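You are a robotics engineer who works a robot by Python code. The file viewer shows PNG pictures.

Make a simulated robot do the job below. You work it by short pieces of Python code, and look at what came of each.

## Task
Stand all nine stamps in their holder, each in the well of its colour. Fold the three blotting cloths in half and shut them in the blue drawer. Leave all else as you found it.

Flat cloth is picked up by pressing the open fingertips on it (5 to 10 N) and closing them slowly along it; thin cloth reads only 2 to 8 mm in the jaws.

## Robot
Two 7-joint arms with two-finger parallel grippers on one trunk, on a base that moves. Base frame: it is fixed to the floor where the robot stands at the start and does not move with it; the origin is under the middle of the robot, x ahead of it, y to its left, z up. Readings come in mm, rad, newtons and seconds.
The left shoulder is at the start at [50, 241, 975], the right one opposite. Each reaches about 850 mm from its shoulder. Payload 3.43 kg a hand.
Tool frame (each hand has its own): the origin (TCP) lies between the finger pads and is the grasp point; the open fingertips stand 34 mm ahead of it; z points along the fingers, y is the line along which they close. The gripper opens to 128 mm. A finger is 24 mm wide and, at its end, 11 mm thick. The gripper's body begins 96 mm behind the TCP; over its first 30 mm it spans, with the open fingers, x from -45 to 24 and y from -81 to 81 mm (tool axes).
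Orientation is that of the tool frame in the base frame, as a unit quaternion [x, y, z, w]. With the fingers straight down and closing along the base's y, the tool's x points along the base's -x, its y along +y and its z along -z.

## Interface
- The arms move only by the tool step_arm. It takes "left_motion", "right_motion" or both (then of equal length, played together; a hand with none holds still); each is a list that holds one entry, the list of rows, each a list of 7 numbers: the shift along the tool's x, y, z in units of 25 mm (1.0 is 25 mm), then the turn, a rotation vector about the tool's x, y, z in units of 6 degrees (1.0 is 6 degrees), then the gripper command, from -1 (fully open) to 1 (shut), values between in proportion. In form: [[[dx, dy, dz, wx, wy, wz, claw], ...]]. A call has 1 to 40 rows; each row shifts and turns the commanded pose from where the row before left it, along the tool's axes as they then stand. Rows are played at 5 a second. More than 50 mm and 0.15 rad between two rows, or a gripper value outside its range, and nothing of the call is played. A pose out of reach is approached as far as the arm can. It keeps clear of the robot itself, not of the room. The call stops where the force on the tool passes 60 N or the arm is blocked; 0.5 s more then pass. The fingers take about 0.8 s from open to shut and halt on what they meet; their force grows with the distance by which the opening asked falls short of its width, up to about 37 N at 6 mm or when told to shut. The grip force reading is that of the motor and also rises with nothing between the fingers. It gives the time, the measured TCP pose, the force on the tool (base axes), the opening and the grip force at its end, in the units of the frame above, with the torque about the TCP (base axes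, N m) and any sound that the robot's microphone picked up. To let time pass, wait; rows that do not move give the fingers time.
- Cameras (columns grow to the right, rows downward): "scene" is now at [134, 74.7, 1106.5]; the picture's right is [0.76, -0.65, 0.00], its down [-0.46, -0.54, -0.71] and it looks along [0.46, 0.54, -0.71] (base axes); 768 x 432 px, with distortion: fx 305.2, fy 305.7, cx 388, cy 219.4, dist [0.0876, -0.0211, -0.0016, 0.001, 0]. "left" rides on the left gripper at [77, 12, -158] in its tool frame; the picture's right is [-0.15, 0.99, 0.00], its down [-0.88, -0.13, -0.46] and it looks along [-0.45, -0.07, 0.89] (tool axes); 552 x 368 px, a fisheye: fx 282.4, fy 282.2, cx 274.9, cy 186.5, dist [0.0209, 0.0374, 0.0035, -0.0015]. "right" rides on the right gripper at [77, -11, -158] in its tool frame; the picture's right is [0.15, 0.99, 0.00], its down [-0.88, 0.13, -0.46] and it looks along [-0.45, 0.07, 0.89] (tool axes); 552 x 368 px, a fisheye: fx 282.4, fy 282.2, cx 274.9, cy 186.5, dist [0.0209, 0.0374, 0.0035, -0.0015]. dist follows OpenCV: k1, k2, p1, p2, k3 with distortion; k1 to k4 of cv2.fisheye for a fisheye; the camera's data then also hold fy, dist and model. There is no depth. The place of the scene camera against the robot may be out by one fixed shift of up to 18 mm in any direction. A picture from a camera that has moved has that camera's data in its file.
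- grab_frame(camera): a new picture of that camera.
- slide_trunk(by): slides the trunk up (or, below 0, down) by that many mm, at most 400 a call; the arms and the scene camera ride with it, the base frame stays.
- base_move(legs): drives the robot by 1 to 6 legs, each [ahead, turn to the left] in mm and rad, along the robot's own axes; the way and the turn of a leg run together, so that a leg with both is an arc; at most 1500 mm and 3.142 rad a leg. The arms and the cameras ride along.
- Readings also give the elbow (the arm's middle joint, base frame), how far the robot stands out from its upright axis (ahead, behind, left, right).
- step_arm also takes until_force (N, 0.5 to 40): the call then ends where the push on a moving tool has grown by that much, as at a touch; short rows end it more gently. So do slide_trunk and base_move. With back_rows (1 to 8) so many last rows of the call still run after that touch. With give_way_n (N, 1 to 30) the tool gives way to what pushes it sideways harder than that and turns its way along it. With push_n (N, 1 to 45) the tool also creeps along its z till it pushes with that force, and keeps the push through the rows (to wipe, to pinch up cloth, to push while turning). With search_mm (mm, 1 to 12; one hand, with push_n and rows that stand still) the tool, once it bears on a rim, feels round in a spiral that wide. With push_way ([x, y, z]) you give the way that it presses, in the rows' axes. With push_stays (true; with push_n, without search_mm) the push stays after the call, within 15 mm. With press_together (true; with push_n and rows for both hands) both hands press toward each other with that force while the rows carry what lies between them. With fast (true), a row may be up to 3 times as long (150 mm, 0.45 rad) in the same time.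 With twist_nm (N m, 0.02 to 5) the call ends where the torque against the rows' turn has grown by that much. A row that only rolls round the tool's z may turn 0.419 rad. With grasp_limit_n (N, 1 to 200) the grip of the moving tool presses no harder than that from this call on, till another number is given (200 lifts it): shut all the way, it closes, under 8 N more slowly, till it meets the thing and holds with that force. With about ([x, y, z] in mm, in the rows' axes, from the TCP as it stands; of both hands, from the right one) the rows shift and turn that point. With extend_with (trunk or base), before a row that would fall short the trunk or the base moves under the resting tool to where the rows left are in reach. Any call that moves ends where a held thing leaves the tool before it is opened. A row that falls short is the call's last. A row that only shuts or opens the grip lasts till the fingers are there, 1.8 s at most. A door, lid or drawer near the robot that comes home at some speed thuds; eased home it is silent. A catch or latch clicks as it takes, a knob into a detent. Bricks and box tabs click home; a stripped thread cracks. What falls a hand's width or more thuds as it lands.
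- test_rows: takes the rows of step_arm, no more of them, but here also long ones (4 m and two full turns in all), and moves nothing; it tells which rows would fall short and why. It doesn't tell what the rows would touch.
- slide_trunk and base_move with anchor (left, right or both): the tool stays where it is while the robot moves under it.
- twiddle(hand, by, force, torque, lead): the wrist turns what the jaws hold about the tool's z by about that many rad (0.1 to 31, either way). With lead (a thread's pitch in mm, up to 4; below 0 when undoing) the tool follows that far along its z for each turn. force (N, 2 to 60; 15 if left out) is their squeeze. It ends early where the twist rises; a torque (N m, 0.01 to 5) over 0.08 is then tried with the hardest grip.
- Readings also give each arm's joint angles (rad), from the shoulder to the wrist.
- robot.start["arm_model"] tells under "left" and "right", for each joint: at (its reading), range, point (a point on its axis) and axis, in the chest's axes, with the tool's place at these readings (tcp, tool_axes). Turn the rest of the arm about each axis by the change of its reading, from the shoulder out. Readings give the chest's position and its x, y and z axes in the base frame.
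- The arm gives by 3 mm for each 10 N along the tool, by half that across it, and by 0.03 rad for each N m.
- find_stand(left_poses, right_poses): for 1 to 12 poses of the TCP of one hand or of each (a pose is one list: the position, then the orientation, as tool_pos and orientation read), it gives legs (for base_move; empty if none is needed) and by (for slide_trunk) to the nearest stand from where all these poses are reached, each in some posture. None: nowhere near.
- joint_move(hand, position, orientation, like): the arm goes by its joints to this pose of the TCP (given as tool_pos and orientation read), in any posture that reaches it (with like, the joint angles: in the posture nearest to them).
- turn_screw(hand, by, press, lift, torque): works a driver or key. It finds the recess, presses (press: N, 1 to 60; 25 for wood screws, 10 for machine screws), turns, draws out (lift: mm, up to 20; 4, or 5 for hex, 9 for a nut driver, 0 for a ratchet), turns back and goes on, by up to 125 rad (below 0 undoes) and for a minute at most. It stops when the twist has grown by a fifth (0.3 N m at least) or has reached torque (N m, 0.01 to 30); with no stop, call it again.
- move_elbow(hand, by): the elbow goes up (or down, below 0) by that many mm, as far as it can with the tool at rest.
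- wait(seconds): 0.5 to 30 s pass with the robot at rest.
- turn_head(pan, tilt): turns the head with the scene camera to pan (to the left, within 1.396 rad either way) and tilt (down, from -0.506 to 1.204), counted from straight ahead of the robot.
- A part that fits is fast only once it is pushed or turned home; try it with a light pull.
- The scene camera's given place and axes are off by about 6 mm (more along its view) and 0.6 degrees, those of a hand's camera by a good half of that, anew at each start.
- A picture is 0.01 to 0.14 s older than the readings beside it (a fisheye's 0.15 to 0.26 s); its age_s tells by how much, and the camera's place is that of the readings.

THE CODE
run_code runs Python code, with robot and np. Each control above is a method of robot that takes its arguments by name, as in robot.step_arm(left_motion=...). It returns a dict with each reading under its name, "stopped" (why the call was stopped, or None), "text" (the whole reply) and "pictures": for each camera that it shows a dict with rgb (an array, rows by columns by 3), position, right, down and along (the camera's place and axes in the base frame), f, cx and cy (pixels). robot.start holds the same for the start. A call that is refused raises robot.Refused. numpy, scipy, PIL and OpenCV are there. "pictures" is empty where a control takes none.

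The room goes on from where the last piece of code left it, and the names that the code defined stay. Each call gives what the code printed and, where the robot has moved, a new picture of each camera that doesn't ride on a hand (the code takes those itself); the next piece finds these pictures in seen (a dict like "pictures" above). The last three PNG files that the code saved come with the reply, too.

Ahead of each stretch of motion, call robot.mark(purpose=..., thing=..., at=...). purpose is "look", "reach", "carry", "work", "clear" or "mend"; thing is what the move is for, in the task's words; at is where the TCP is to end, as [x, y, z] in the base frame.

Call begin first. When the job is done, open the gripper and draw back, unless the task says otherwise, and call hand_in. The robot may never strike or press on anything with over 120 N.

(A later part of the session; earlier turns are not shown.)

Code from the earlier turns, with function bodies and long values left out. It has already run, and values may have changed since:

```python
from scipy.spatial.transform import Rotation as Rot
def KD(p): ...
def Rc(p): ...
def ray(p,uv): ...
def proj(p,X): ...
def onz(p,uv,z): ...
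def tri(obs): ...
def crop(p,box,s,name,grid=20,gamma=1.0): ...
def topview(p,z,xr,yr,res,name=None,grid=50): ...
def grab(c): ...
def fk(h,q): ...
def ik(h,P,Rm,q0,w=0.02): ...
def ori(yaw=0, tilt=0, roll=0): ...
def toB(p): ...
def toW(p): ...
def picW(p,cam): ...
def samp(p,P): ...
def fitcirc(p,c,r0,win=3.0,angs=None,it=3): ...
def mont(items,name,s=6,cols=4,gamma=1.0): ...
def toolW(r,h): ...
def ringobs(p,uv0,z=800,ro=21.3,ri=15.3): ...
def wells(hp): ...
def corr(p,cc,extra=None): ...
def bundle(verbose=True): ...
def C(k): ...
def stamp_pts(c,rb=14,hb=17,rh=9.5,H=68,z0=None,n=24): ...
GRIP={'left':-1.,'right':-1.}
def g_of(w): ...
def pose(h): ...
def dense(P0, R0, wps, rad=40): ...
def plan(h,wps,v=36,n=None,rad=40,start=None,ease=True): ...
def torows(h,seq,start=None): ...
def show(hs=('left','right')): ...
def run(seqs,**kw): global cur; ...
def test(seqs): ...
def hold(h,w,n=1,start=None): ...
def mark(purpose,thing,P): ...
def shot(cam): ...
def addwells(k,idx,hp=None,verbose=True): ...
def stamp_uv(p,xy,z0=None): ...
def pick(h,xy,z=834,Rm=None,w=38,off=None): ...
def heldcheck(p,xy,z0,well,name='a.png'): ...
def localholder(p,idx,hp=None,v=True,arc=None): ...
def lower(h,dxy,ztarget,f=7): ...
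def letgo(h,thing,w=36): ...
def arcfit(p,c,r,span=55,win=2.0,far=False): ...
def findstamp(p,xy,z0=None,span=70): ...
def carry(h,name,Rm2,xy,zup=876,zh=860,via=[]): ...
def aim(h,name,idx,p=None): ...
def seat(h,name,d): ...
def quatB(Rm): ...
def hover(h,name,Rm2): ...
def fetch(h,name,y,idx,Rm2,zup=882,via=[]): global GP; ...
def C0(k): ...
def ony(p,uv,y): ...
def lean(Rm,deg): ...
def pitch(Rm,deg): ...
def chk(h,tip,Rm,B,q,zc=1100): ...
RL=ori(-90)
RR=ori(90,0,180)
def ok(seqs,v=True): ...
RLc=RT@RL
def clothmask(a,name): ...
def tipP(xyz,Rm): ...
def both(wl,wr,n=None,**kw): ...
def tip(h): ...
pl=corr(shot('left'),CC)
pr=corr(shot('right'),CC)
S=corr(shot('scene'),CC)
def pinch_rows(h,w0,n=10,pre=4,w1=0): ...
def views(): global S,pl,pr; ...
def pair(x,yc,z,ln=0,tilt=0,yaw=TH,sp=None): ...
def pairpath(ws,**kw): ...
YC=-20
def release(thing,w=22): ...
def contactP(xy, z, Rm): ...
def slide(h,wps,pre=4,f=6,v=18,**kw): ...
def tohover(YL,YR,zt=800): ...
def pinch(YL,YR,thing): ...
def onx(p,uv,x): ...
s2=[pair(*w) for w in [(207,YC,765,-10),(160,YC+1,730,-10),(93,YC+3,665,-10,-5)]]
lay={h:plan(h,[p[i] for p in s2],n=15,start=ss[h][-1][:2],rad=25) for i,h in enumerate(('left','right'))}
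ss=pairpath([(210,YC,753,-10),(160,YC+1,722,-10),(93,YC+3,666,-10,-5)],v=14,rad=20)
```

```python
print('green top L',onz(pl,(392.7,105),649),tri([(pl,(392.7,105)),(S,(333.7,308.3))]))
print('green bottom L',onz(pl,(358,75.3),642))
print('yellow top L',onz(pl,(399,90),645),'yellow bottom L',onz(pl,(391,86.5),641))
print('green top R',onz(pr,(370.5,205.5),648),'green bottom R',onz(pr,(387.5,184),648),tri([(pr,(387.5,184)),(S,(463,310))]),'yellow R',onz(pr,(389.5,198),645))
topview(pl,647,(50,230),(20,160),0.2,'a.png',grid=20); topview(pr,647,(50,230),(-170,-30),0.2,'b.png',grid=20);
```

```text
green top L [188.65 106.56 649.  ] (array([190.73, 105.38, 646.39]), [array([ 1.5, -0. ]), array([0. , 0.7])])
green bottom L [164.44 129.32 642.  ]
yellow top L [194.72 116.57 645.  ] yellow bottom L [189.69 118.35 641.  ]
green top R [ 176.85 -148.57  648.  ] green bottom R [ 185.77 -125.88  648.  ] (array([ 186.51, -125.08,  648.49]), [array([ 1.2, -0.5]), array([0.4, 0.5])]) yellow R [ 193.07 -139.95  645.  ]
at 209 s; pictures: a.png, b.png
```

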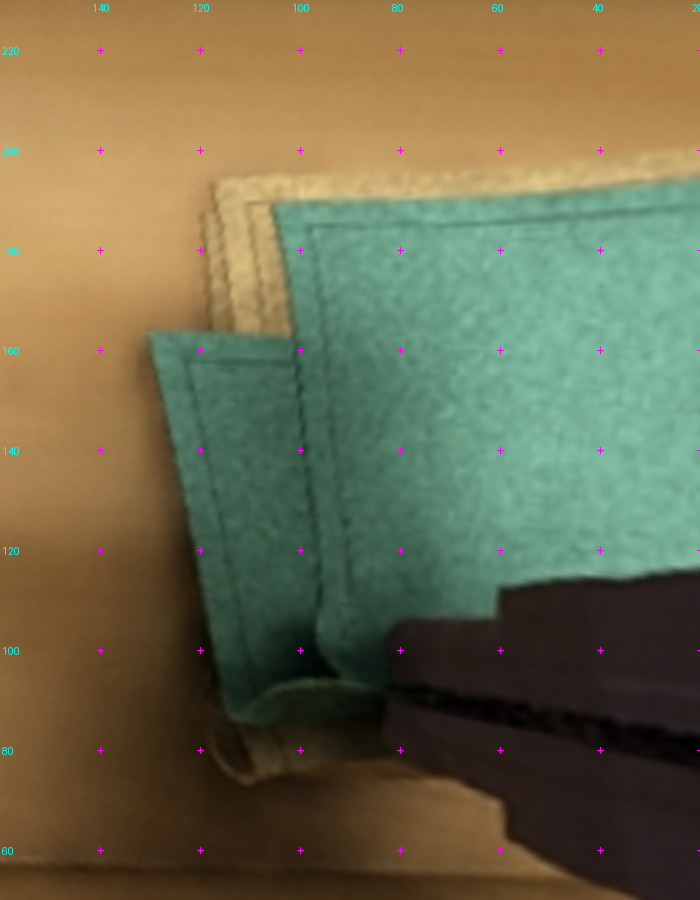

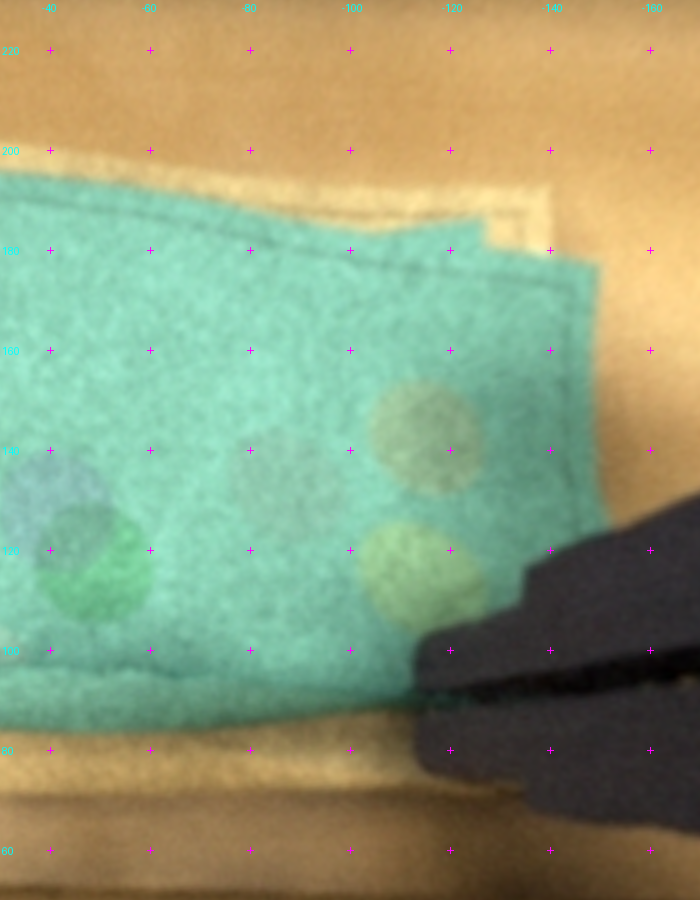

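```python
mark('mend','green blotting cloth',[140,72,686])
run({'left':hold('left',22,1)})
P,Rm=pose('left')
s=plan('left',[(P+[-4,0,24],Rm,22),(tipP([136,73,690],RLc),RLc,22),(tipP([140,72,664],RLc),RLc,22)],v=16,rad=14)
if ok({'left':s}): run({'left':s}); print(tip('left'))
views()
crop(pl,(180,40,480,260),4,'a.png',grid=40,gamma=.8); topview(pl,647,(50,230),(20,160),0.2,'b.png',grid=20); crop(S,(260,260,560,420),4,'c.png')
```

```text
t 210.1 stopped None chest [-138.1    -0.09 1098.1 ]
left [ 98.86  88.92 699.2 ] z [-0.09 -0.16 -0.98] F [ 1.88 -1.11 -0.3 ] w 22.0 0.0 q [ 0.94  0.71 -1.61  2.29  0.99 -1.38 -0.  ] elb [111.21 428.5  950.  ]
  > left joints allow a turn about the tool's z of: [3.491, -3.665]
every row is in reach
t 212.3 stopped None chest [-138.1    -0.09 1096.8 ]
left [139.67  72.19 697.4 ] z [-0.01 -0.01 -1.  ] F [-0.09 -2.35  0.9 ] w 22.0 0.2 q [ 1.03  0.51 -1.65  2.14  0.99 -1.54  0.07] elb [151.78 373.62 951.  ]
  > left joints allow a turn about the tool's z of: [3.316, -3.316]
[139.45  72.02 663.4 ]
at 212 s; pictures: scene, a.png, b.png, c.png
```

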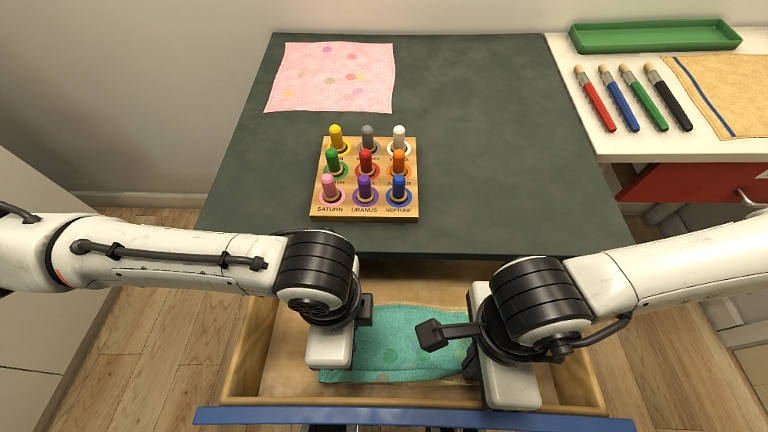

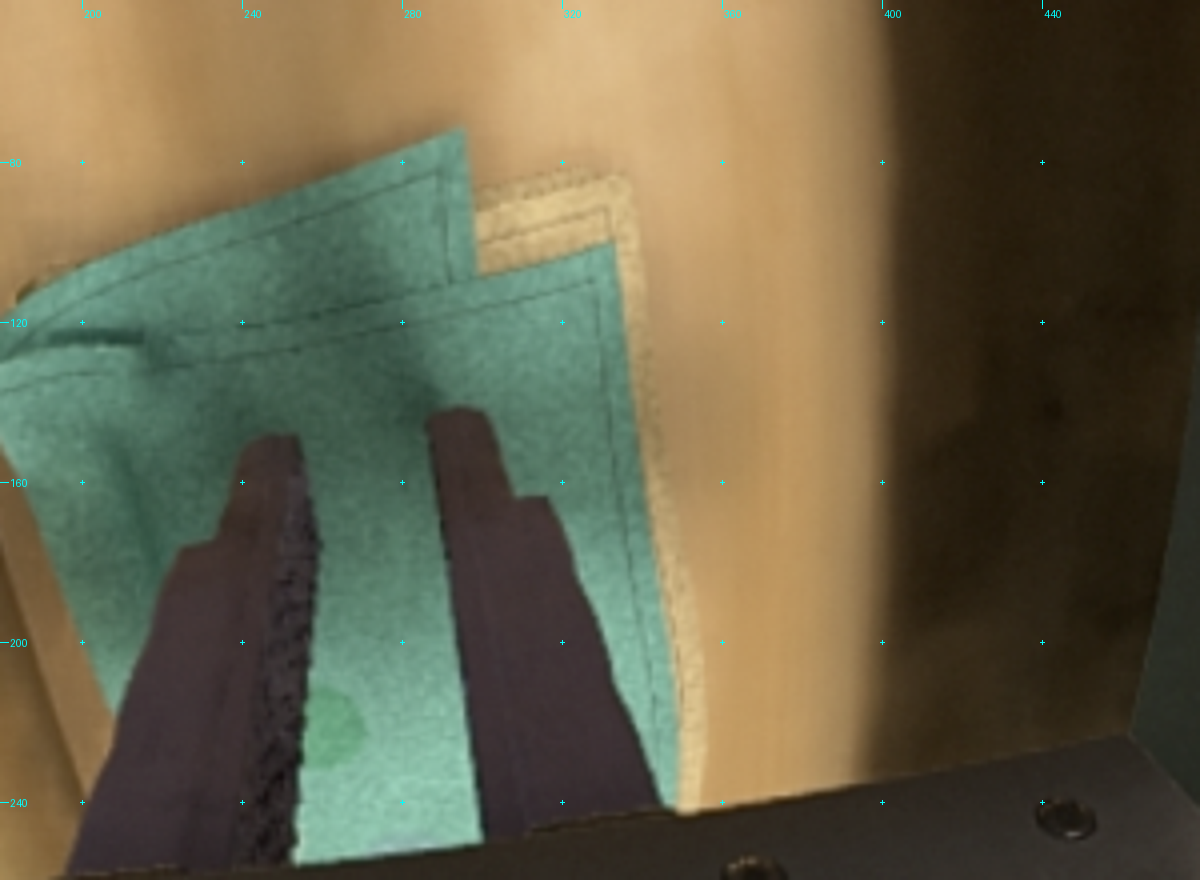

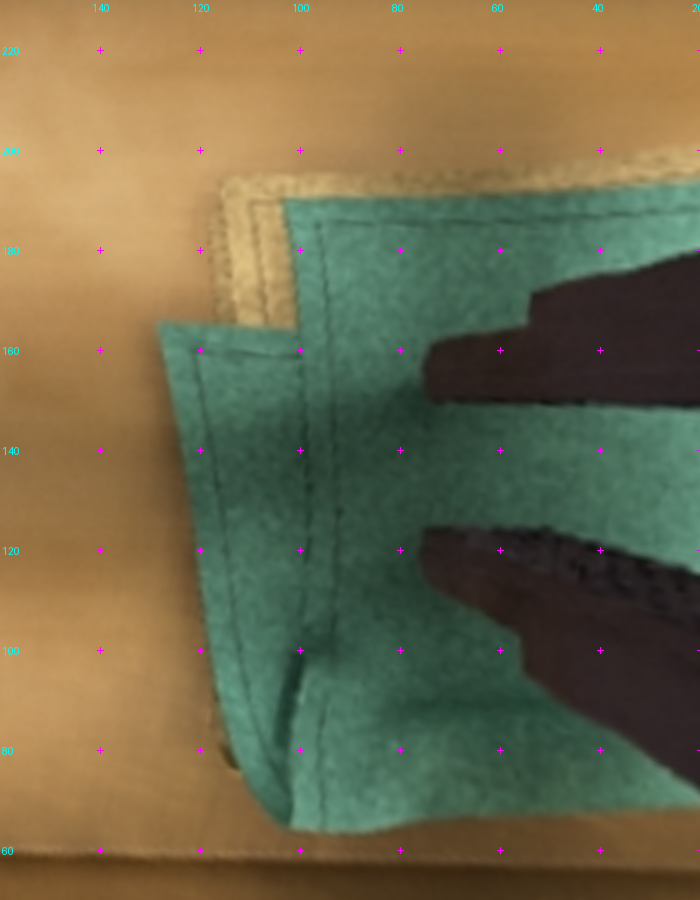

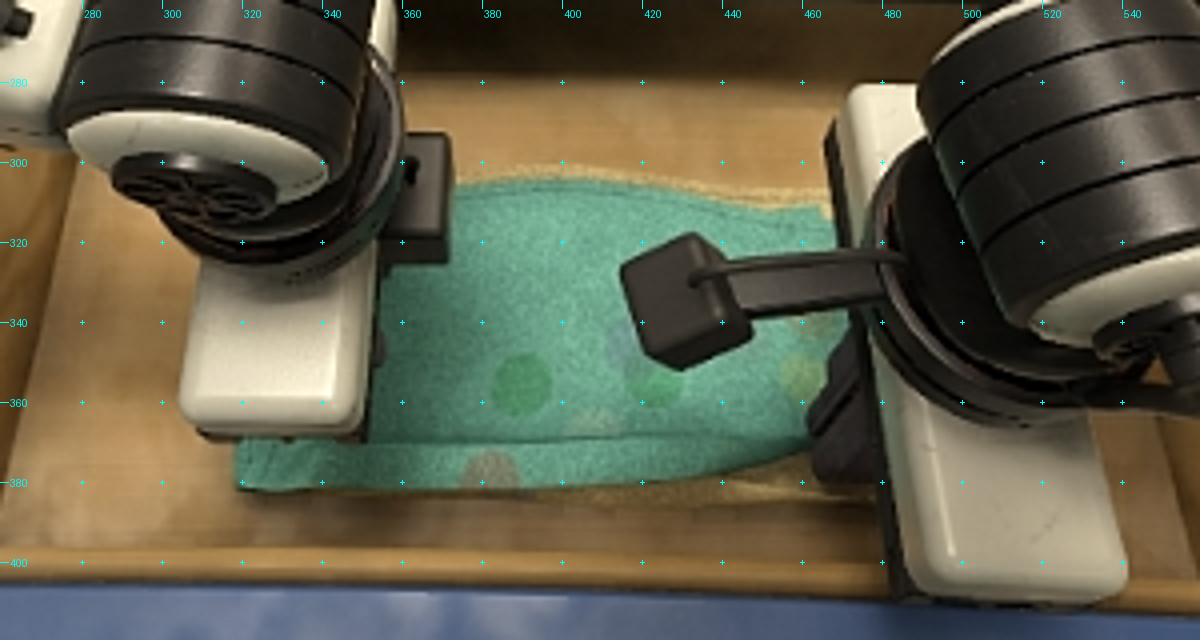

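```python
P,Rm=pose('left'); Rz3=Rot.from_euler('z',3,degrees=True).as_matrix()
run({'left':hold('left',22,5)},push_n=3); print(tip('left'))
P,Rm=pose('left')
slide('left',[(P+[-11,6,0],Rz3@Rm)],pre=1,f=3,v=4)
views(); print(tip('left'))
topview(pl,647,(50,230),(20,160),0.2,'b.png',grid=20); topview(pr,647,(50,230),(-170,-30),0.2,'a.png',grid=20); crop(S,(260,260,560,420),4,'c.png')
```

```text
t 213.5 stopped None chest [-138.1    -0.09 1096.8 ]
left [139.67  72.19 695.5 ] z [-0.   -0.01 -1.  ] F [-0.4  -1.96  0.9 ] w 22.0 0.0 q [ 1.03  0.51 -1.65  2.14  0.99 -1.54  0.07] elb [151.78 373.62 950.  ]
  > left joints allow a turn about the tool's z of: [3.316, -3.316]
[139.53  71.92 661.5 ]
t 215.3 stopped None chest [-138.1    -0.09 1096.8 ]
left [128.83  78.19 689.5 ] z [-0.   -0.01 -1.  ] F [-1.34 -0.38 -1.  ] w 22.0 0.1 q [ 1.    0.53 -1.66  2.17  0.95 -1.54  0.13] elb [144.07 379.75 944.  ]
  > left joints allow a turn about the tool's z of: [3.665, -3.316]
[128.79  77.9  655.5 ]
at 215 s; pictures: scene, b.png, a.png, c.png
```

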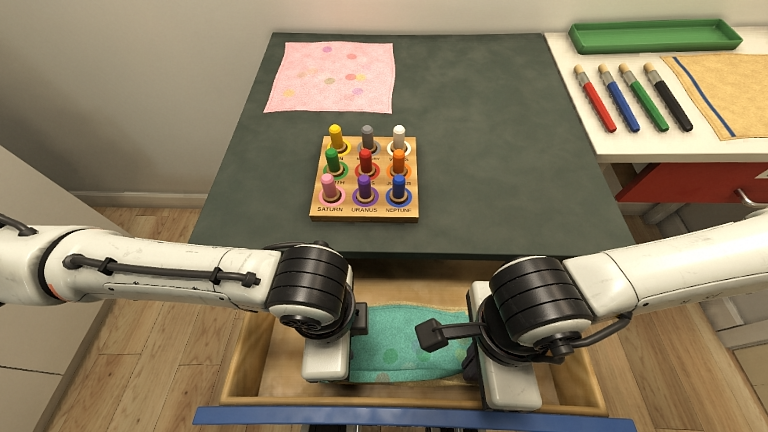

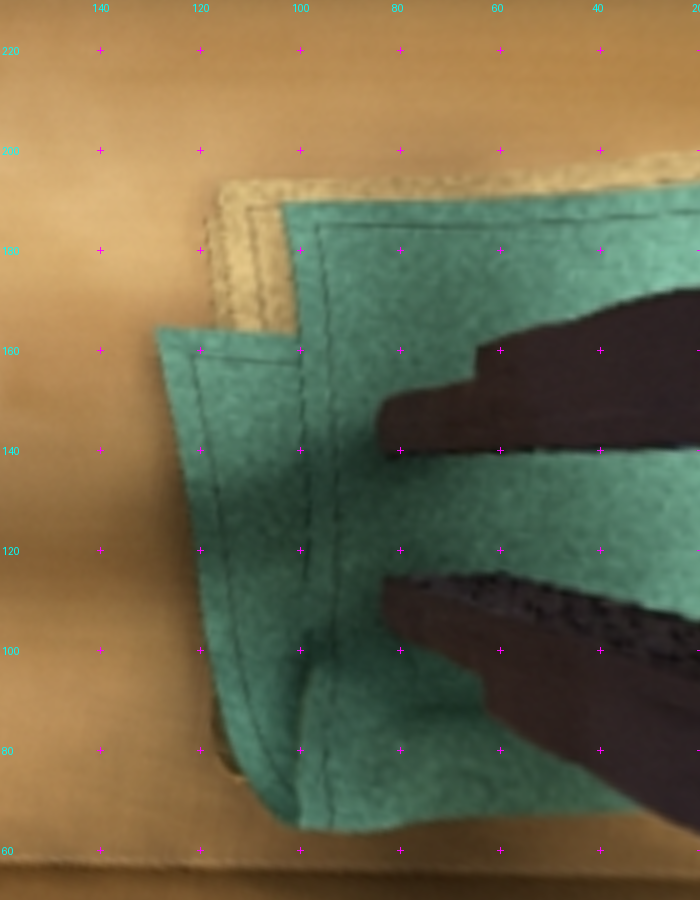

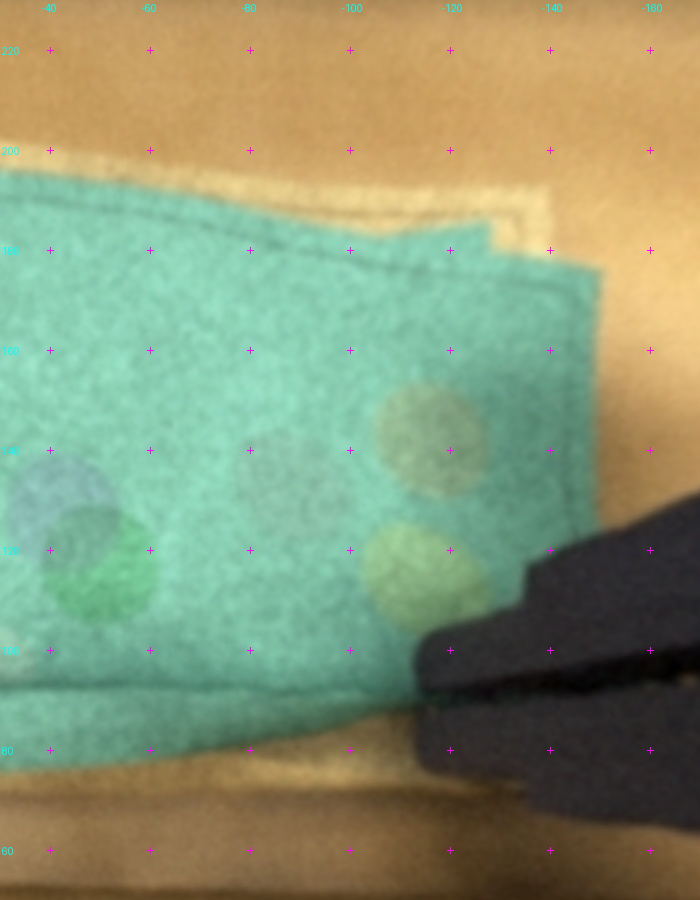

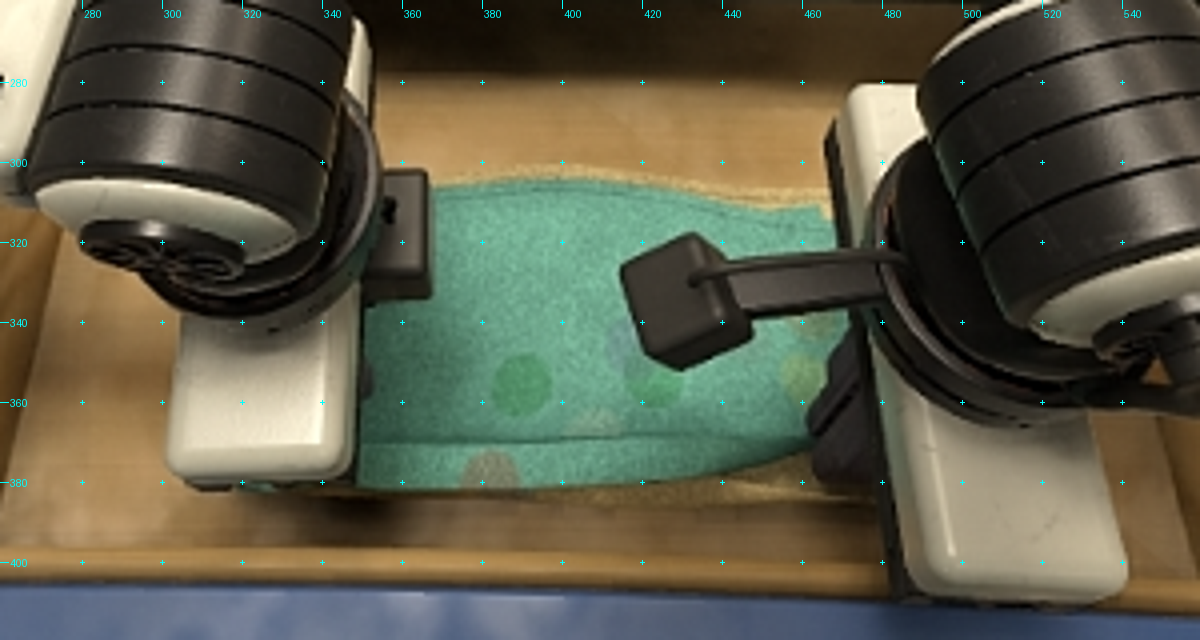

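```python
P,Rm=pose('left'); g=GRIP['left']
s=[(tipP([136,74,655],RLc),RLc,g),(tipP([141,72,653],RLc),RLc,g)]+[(tipP([141,72,z],RLc),RLc,g) for z in np.arange(651,641.9,-1.5)]
run({'left':s},until_force=5); print(tip('left'))
views(); topview(pl,647,(50,230),(20,160),0.2,'b.png',grid=20);
```

```text
t 218.0 stopped stopped in row 9 (left hand): the force on the tool changed by as much as was asked; the commanded pose now lies on the row's line, as far along as the tool got chest [-138.1    -0.09 1096.8 ]
left [141.44  71.42 678.5 ] z [-0.    0.01 -1.  ] F [-0.87  0.64  3.3 ] w 22.0 0.1 q [ 1.    0.49 -1.67  2.09  0.95 -1.52  0.06] elb [149.56 369.03 942.  ]
  > left joints allow a turn about the tool's z of: [3.491, -3.491]
  > stopped in row 9 (left hand): the force on the tool changed by as much as was asked; the commanded pose now lies on the row's line, as far along as the tool got
[141.37  71.63 644.5 ]
at 218 s; pictures: scene, b.png
```

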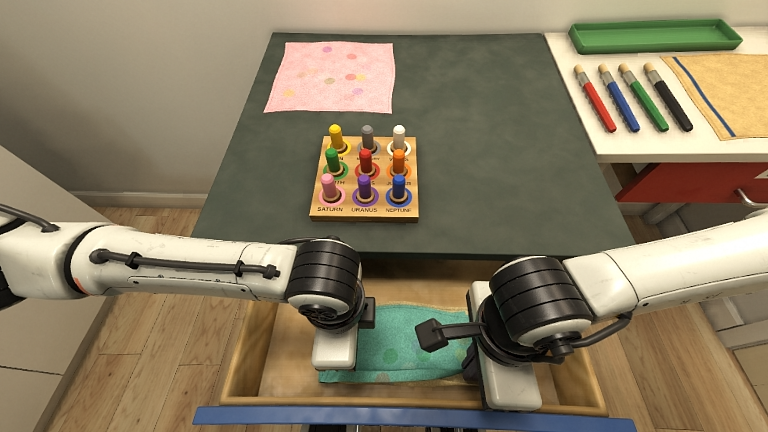

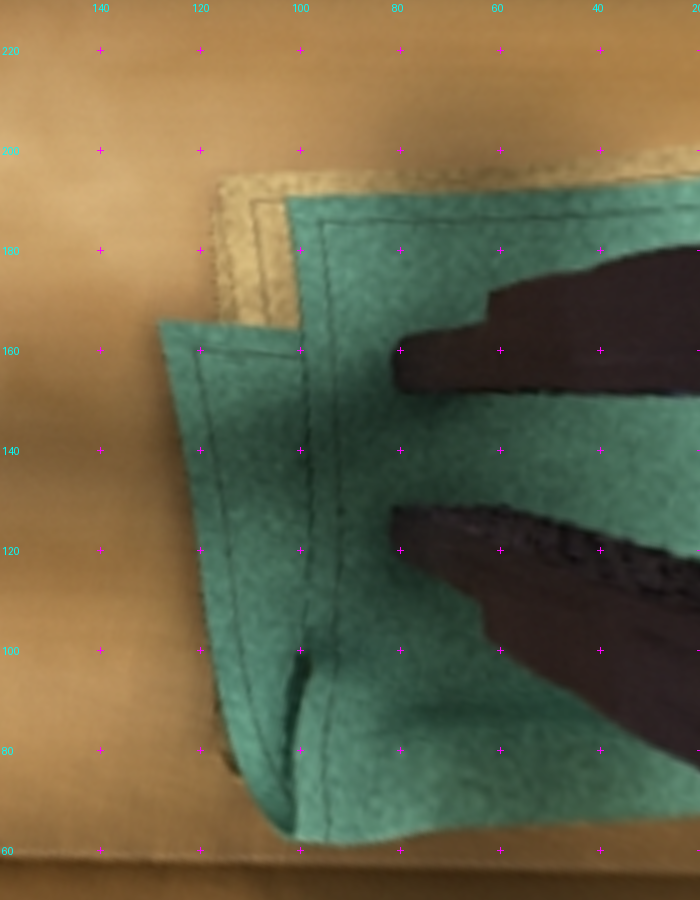

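```python
P,Rm=pose('left')
run({'left':plan('left',[(P+[-11,6,0.2],Rz3@Rm)],n=4)})
views(); print(tip('left'))
topview(pl,645,(50,230),(20,160),0.2,'b.png',grid=20); topview(pr,645,(50,230),(-170,-30),0.2,'a.png',grid=20); crop(S,(260,260,560,420),4,'c.png')
```

```text
t 219.0 stopped None chest [-138.13   -0.19 1096.8 ]
left [130.67  77.71 678.5 ] z [ 0.  0. -1.] F [ 1.01 -1.29  1.8 ] w 22.0 0.2 q [ 0.98  0.52 -1.68  2.14  0.92 -1.53  0.13] elb [143.07 375.87 939.  ]
  > left joints allow a turn about the tool's z of: [3.665, -3.491]
[130.73  77.85 644.5 ]
at 219 s; pictures: scene, b.png, a.png, c.png
```

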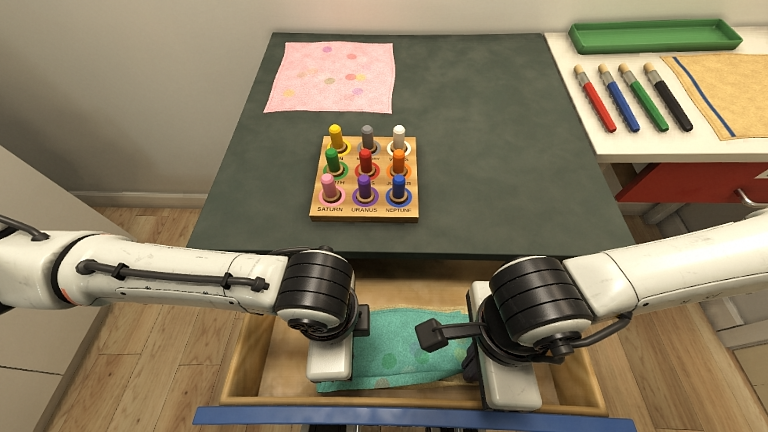

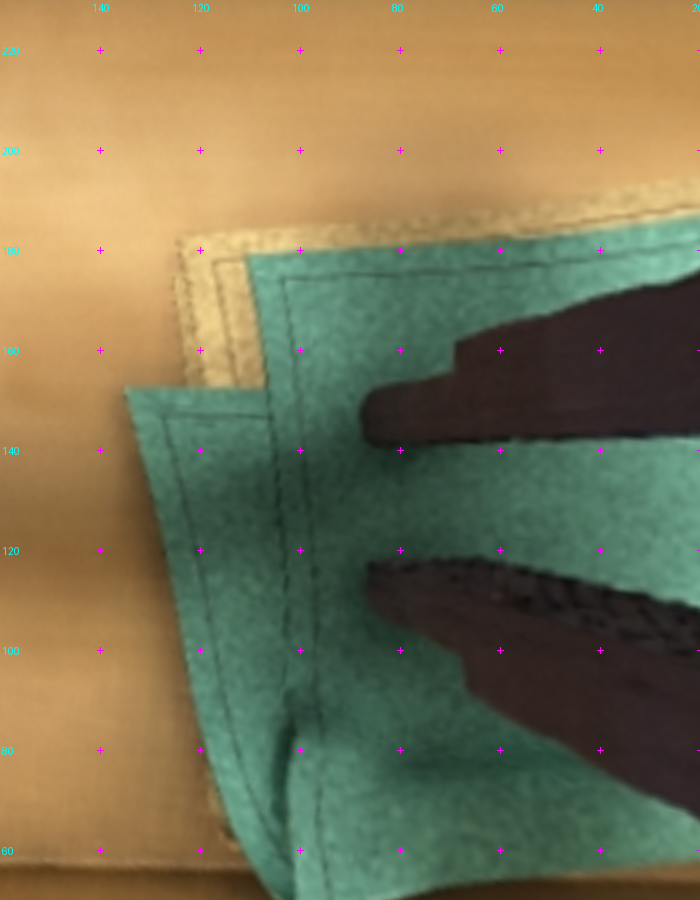

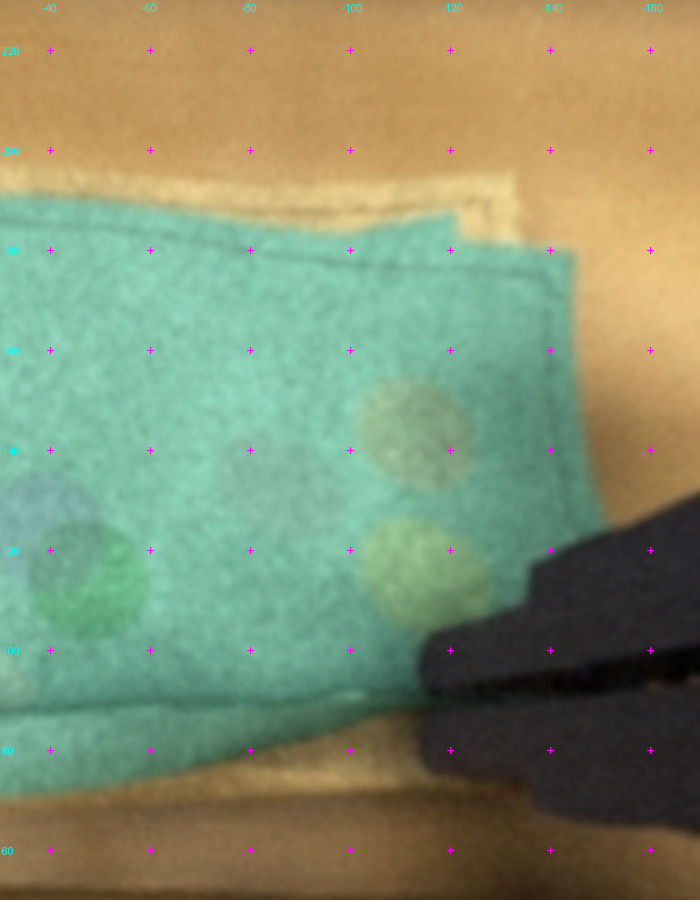

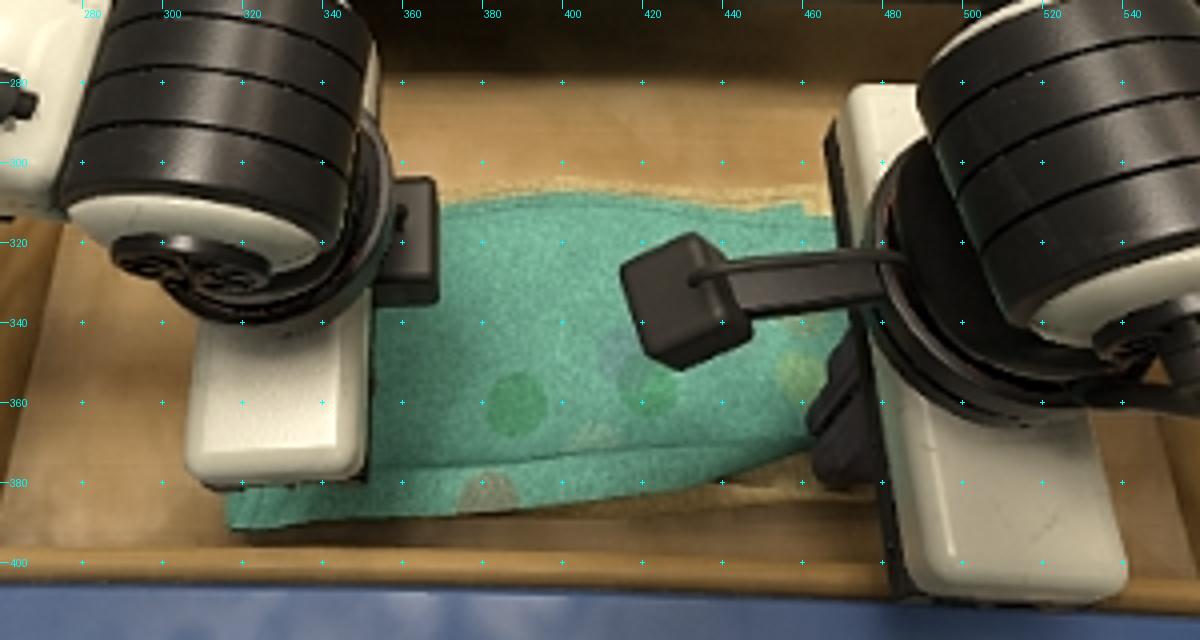

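```python
def touch(h,xy,Rm,z0,z1,w,f=5,via=True):
    g=g_of(w); P,R0=pose(h); t0=tip(h)
    s=plan(h,[(P+[0,0,z0-t0[2]+3],R0,w),(tipP([*xy,z0+3],Rm),Rm,w),(tipP([*xy,z0],Rm),Rm,w)],v=16,rad=6)
    run({h:s}); print(tip(h))
    s=[(tipP([*xy,z],Rm),Rm,g) for z in np.arange(z0-2,z1-.1,-2)]
    run({h:s},until_force=f); print(tip(h))
mark('mend','green blotting cloth',[169,125,677])
touch('left',[169.5,125.5],RL,651,638,0)
views(); topview(pl,643,(50,230),(20,160),0.2,'b.png',grid=20);
```

```text
t 220.9 stopped None chest [-138.1    -0.09 1096.8 ]
left [169.52 125.83 684.5 ] z [-0.01  0.   -1.  ] F [-0.7   0.49 -1.  ] w 0.0 28.9 q [ 1.03  0.68 -1.64  2.12  1.   -1.46 -0.09] elb [129.57 419.63 965.  ]
  > left joints allow a turn about the tool's z of: [3.316, -3.665]
[169.33 125.85 650.5 ]
t 222.7 stopped stopped in row 6 (left hand): the force on the tool changed by as much as was asked; the commanded pose now lies on the row's line, as far along as the tool got chest [-138.1    -0.09 1096.8 ]
left [169.4  125.35 676.7 ] z [ 0.  0. -1.] F [-0.38  0.51  1.4 ] w 0.0 28.7 q [ 1.02  0.67 -1.65  2.11  0.98 -1.45 -0.08] elb [128.36 418.92 961.  ]
  > left joints allow a turn about the tool's z of: [3.316, -3.665]
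  > stopped in row 6 (left hand): the force on the tool changed by as much as was asked; the commanded pose now lies on the row's line, as far along as the tool got
[169.5  125.43 642.7 ]
at 223 s; pictures: scene, b.png
```

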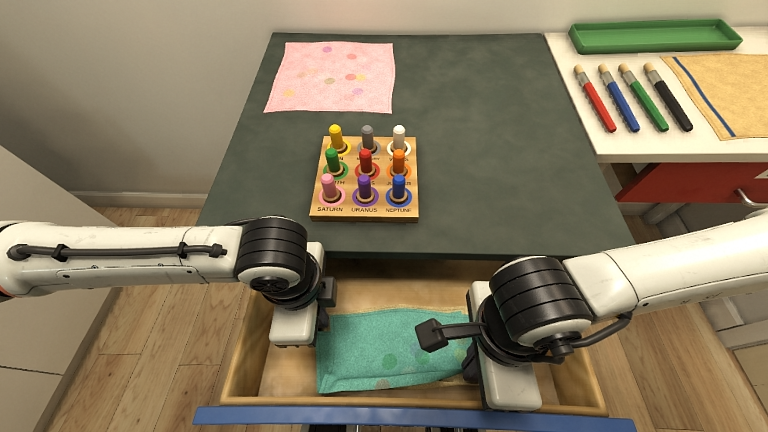

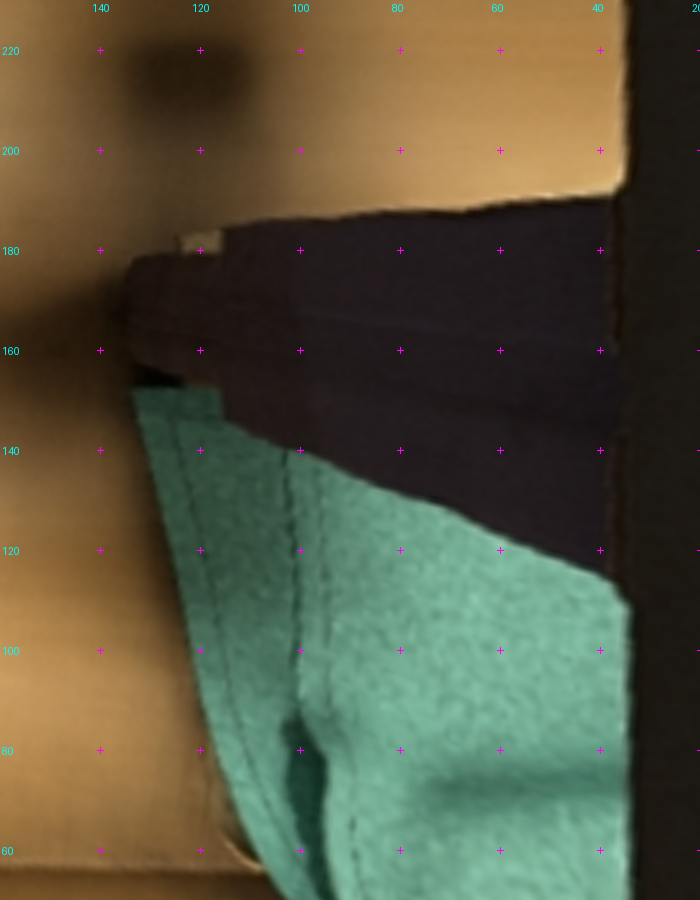

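```python
import time, inspect
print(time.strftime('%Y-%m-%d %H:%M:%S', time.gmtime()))
show()
pl,pr,S=views()
topview(pl,642,(20,260),(-20,220),3,'tl.png',20)
topview(pr,642,(20,260),(-250,-10),3,'tr.png',20)
crop(S,(0,0,768,432),1.5,'s.png')
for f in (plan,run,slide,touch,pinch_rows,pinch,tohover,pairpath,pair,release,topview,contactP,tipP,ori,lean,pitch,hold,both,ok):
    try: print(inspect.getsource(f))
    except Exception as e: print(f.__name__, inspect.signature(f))
```

```text
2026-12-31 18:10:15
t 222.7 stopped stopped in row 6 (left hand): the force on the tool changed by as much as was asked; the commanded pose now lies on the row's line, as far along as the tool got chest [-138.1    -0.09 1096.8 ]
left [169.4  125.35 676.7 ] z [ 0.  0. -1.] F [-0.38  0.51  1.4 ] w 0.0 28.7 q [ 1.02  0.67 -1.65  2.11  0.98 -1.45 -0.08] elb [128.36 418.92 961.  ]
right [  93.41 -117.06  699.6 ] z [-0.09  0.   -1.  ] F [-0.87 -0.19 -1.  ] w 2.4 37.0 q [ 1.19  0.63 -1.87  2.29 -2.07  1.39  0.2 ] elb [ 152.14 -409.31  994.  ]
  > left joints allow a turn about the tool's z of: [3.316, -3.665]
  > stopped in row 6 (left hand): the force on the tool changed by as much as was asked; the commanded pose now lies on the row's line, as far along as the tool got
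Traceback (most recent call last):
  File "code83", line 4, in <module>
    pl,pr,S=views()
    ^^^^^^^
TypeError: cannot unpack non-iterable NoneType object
at 223 s; pictures: none, as the robot has not moved
```

```python
views()
topview(pl,642,(20,260),(-20,220),3,'tl.png',20)
topview(pr,642,(20,260),(-250,-10),3,'tr.png',20)
crop(S,(0,0,768,432),1.5,'s.png')
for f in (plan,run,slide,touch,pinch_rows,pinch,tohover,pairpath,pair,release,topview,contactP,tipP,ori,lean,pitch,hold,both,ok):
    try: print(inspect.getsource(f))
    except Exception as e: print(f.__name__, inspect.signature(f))
```

```text
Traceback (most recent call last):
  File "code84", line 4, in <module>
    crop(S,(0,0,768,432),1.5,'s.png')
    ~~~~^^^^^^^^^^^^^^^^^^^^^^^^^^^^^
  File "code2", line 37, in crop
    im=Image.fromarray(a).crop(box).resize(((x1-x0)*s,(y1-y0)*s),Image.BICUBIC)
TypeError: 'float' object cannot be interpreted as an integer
at 223 s; pictures: tl.png, tr.png
```

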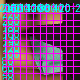

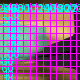

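```python
topview(pl,642,(20,260),(-20,220),0.33,'tl.png',20)
topview(pr,642,(20,260),(-250,-10),0.33,'tr.png',20)
crop(S,(0,0,768,432),2,'s.png')
```

```text
at 223 s; pictures: tl.png, tr.png, s.png
```

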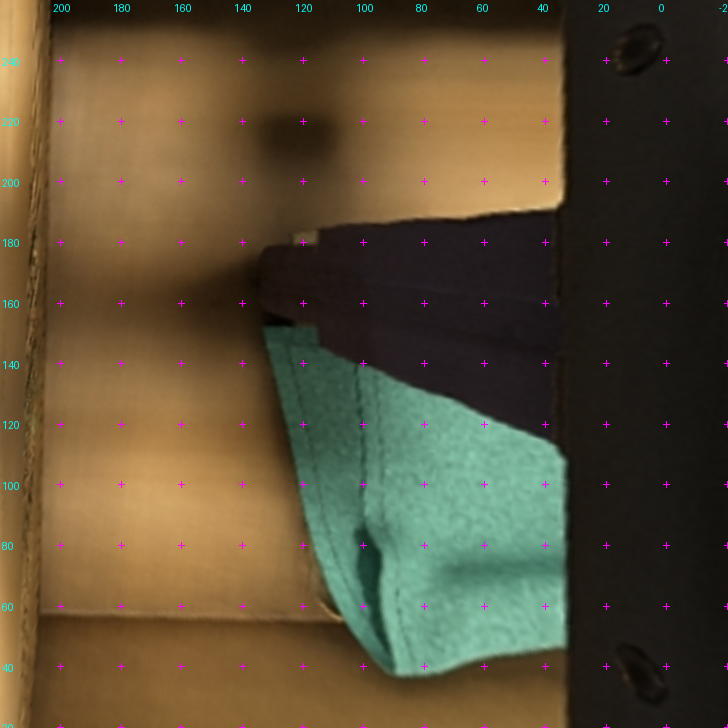

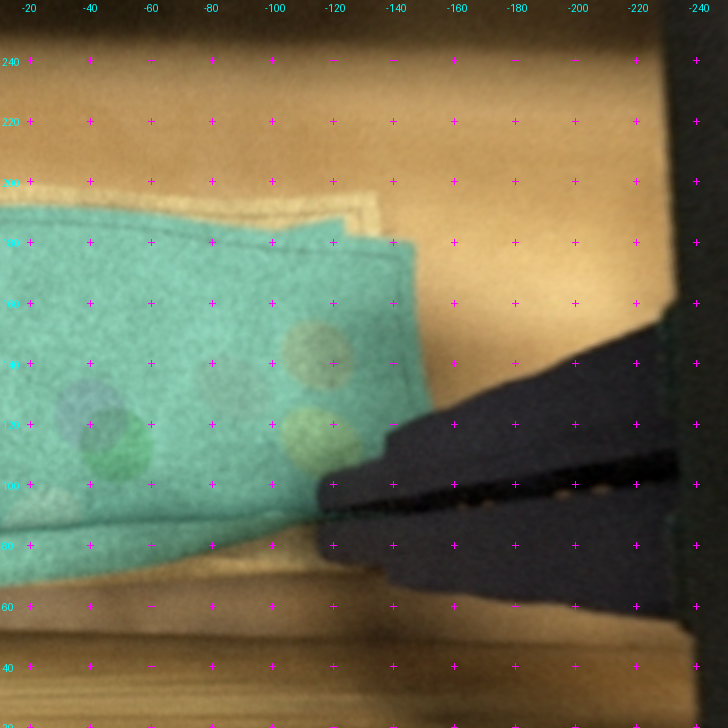

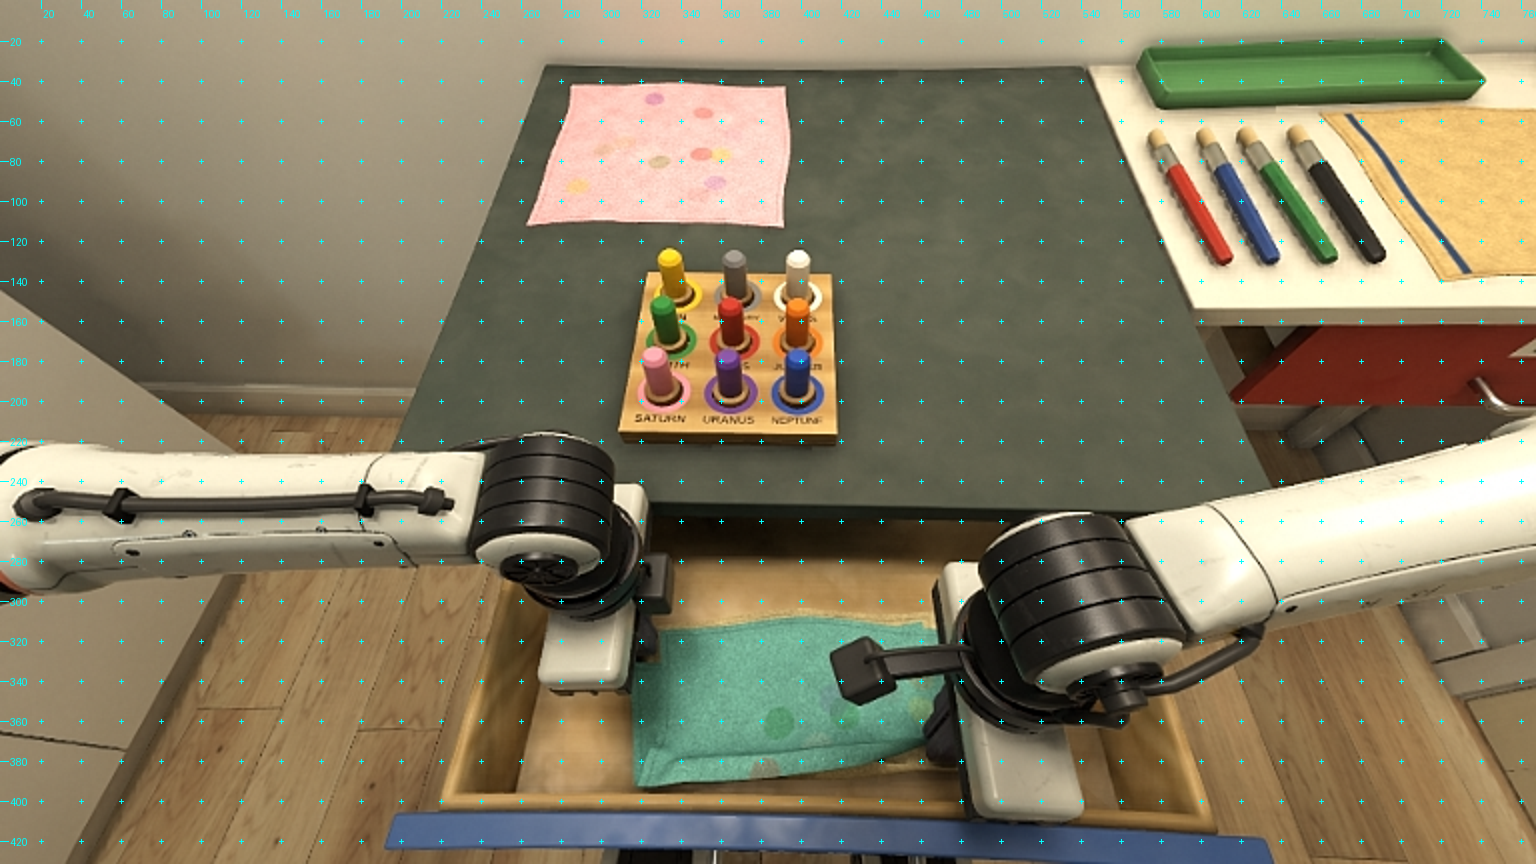

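```python
Pl,Rl_=pose('left'); Pr,Rr_=pose('right')
goal=Pr+[0,-22,-3]
mark('mend','green blotting cloth',goal)
sr=hold('right',0,1)+plan('right',[(goal,Rr_,None)],n=5)
sl=[(Pl+[0,0,-1.0],Rl_,GRIP['left'])]*len(sr)
run({'left':sl,'right':sr}); print(tip('left'),tip('right'))
views()
topview(pl,642,(20,260),(-20,220),0.33,'tl.png',20)
topview(pr,642,(20,260),(-270,-30),0.33,'tr.png',20)
crop(S,(200,250,620,432),3,'s.png')
```

```text
t 224.1 stopped None chest [-138.25   -0.26 1096.8 ]
left [169.4  125.35 676.6 ] z [ 0.  0. -1.] F [-0.38  0.92  2.3 ] w 0.0 29.4 q [ 1.02  0.67 -1.65  2.11  0.98 -1.45 -0.08] elb [128.36 418.92 961.  ]
right [  93.2  -138.69  697.3 ] z [-0.09  0.   -1.  ] F [-1.47  1.51 -0.7 ] w 2.4 37.0 q [ 1.19  0.72 -1.89  2.32 -2.09  1.37  0.15] elb [ 138.15 -431.51 1000.  ]
  > left joints allow a turn about the tool's z of: [3.316, -3.665]
  > right joints allow a turn about the tool's z of: [3.316, -3.491]
[169.5  125.43 642.6 ] [  90.31 -138.58  663.42]
at 224 s; pictures: scene, tl.png, tr.png, s.png
```

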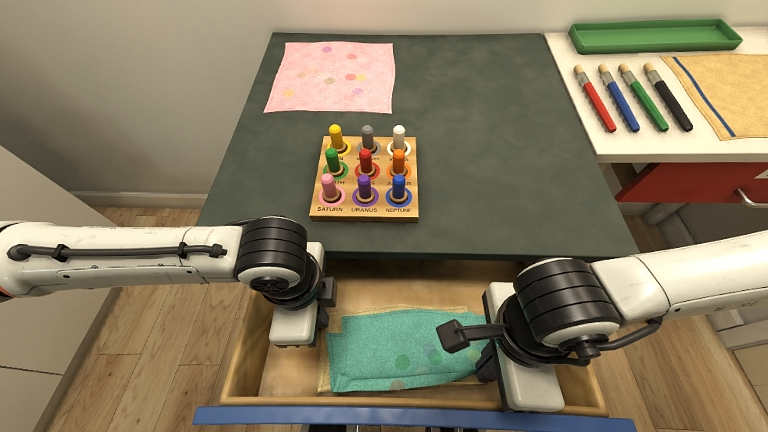

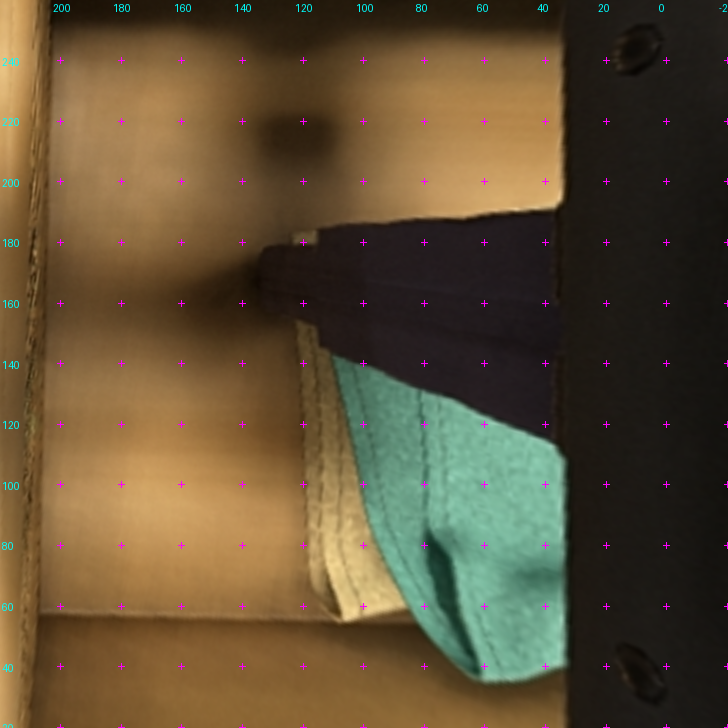

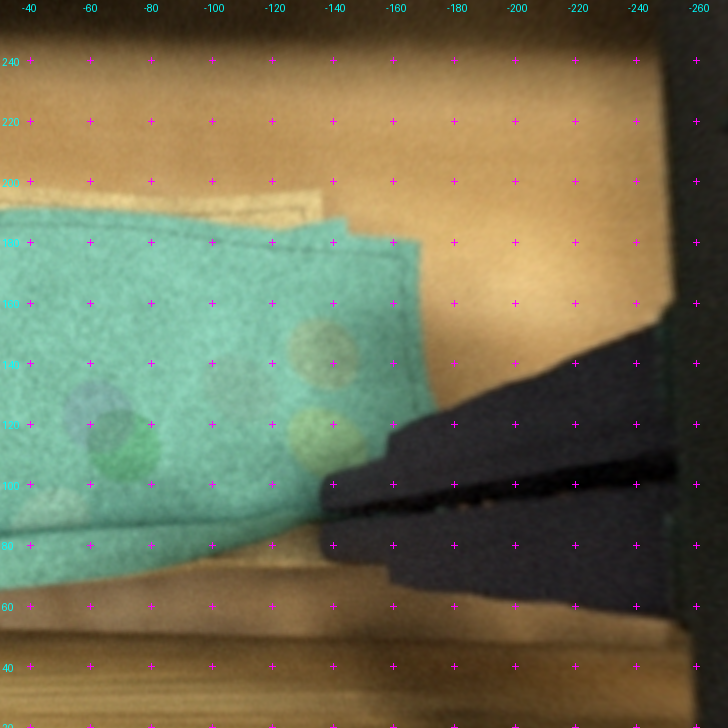

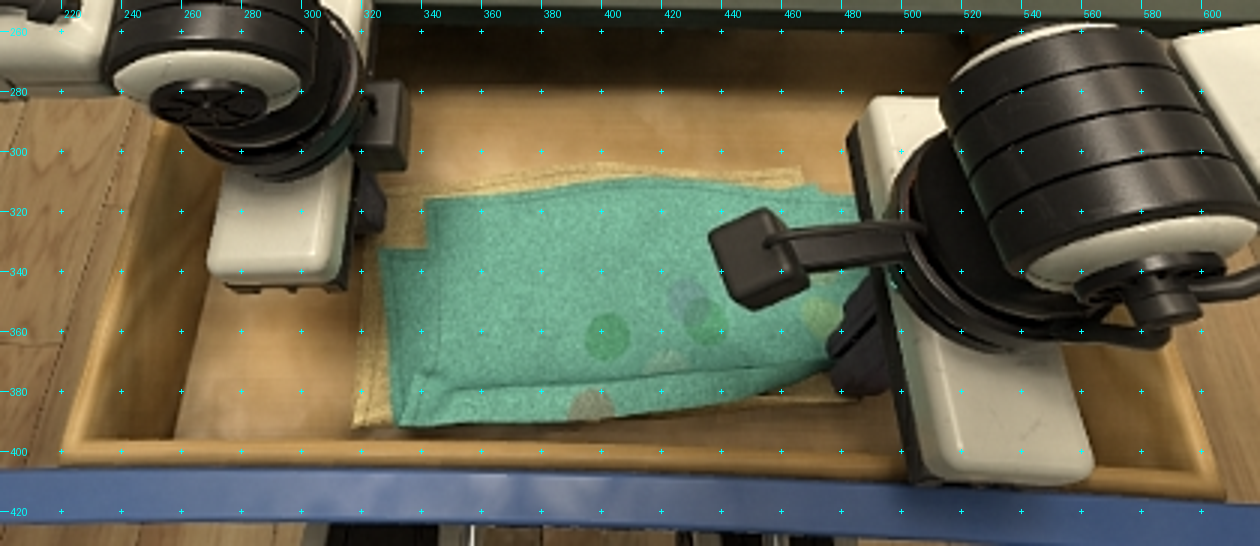

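```python
def yawR(Rm,deg): return Rot.from_euler('z',deg,degrees=True).as_matrix()@Rm
RPr=yawR(RR,2); RPl=yawR(RL,11)
mark('mend','green blotting cloth',tipP([156,-174,662],RPr))
run({'right':hold('right',22,1)})
Pl,Rl_=pose('left'); Pr,Rr_=pose('right')
wr=[(Pr+[2,-3,20],Rr_,22),(tipP([140,-170,680],RPr),RPr,22),(tipP([156,-174,660],RPr),RPr,22)]
wl=[(Pl+[0,0,16],Rl_,0),(tipP([140,118,662],RPl),RPl,22),(tipP([129,112.5,656],RPl),RPl,22)]
ss=both(wl,wr,v=22,rad=12)
if ok(ss):
    run(ss); print(tip('left'),tip('right'))
    views()
    topview(pl,642,(20,260),(-20,220),0.33,'tl.png',20)
    topview(pr,642,(20,260),(-290,-50),0.33,'tr.png',20)
    crop(S,(200,250,620,432),3,'s.png')
```

```text
t 225.0 stopped None chest [-138.23   -0.16 1096.8 ]
right [  93.08 -138.76  697.1 ] z [-0.09  0.   -1.  ] F [-1.37  1.49 -0.7 ] w 22.4 0.0 q [ 1.19  0.72 -1.89  2.32 -2.09  1.37  0.15] elb [ 138.4  -430.55 1000.  ]
  > right joints allow a turn about the tool's z of: [3.316, -3.491]
every row is in reach
t 226.9 stopped None chest [-138.1    -0.09 1096.8 ]
left [128.55 112.34 689.3 ] z [-0. -0. -1.] F [-0.56  0.25 -1.1 ] w 22.4 0.0 q [ 0.96  0.65 -1.63  2.23  0.93 -1.53  0.22] elb [123.7  412.89 947.  ]
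right [ 155.87 -174.38  693.6 ] z [-0.01  0.   -1.  ] F [-1.26 -0.09  1.6 ] w 22.4 0.2 q [ 1.24  0.84 -1.87  2.23 -2.09  1.3  -0.1 ] elb [ 119.75 -458.78 1020.  ]
  > left joints allow a turn about the tool's z of: [3.665, -3.316]
  > right joints allow a turn about the tool's z of: [3.665, -3.142]
[128.4 112.2 655.3] [ 155.68 -174.36  659.6 ]
at 227 s; pictures: scene, tl.png, tr.png, s.png
```

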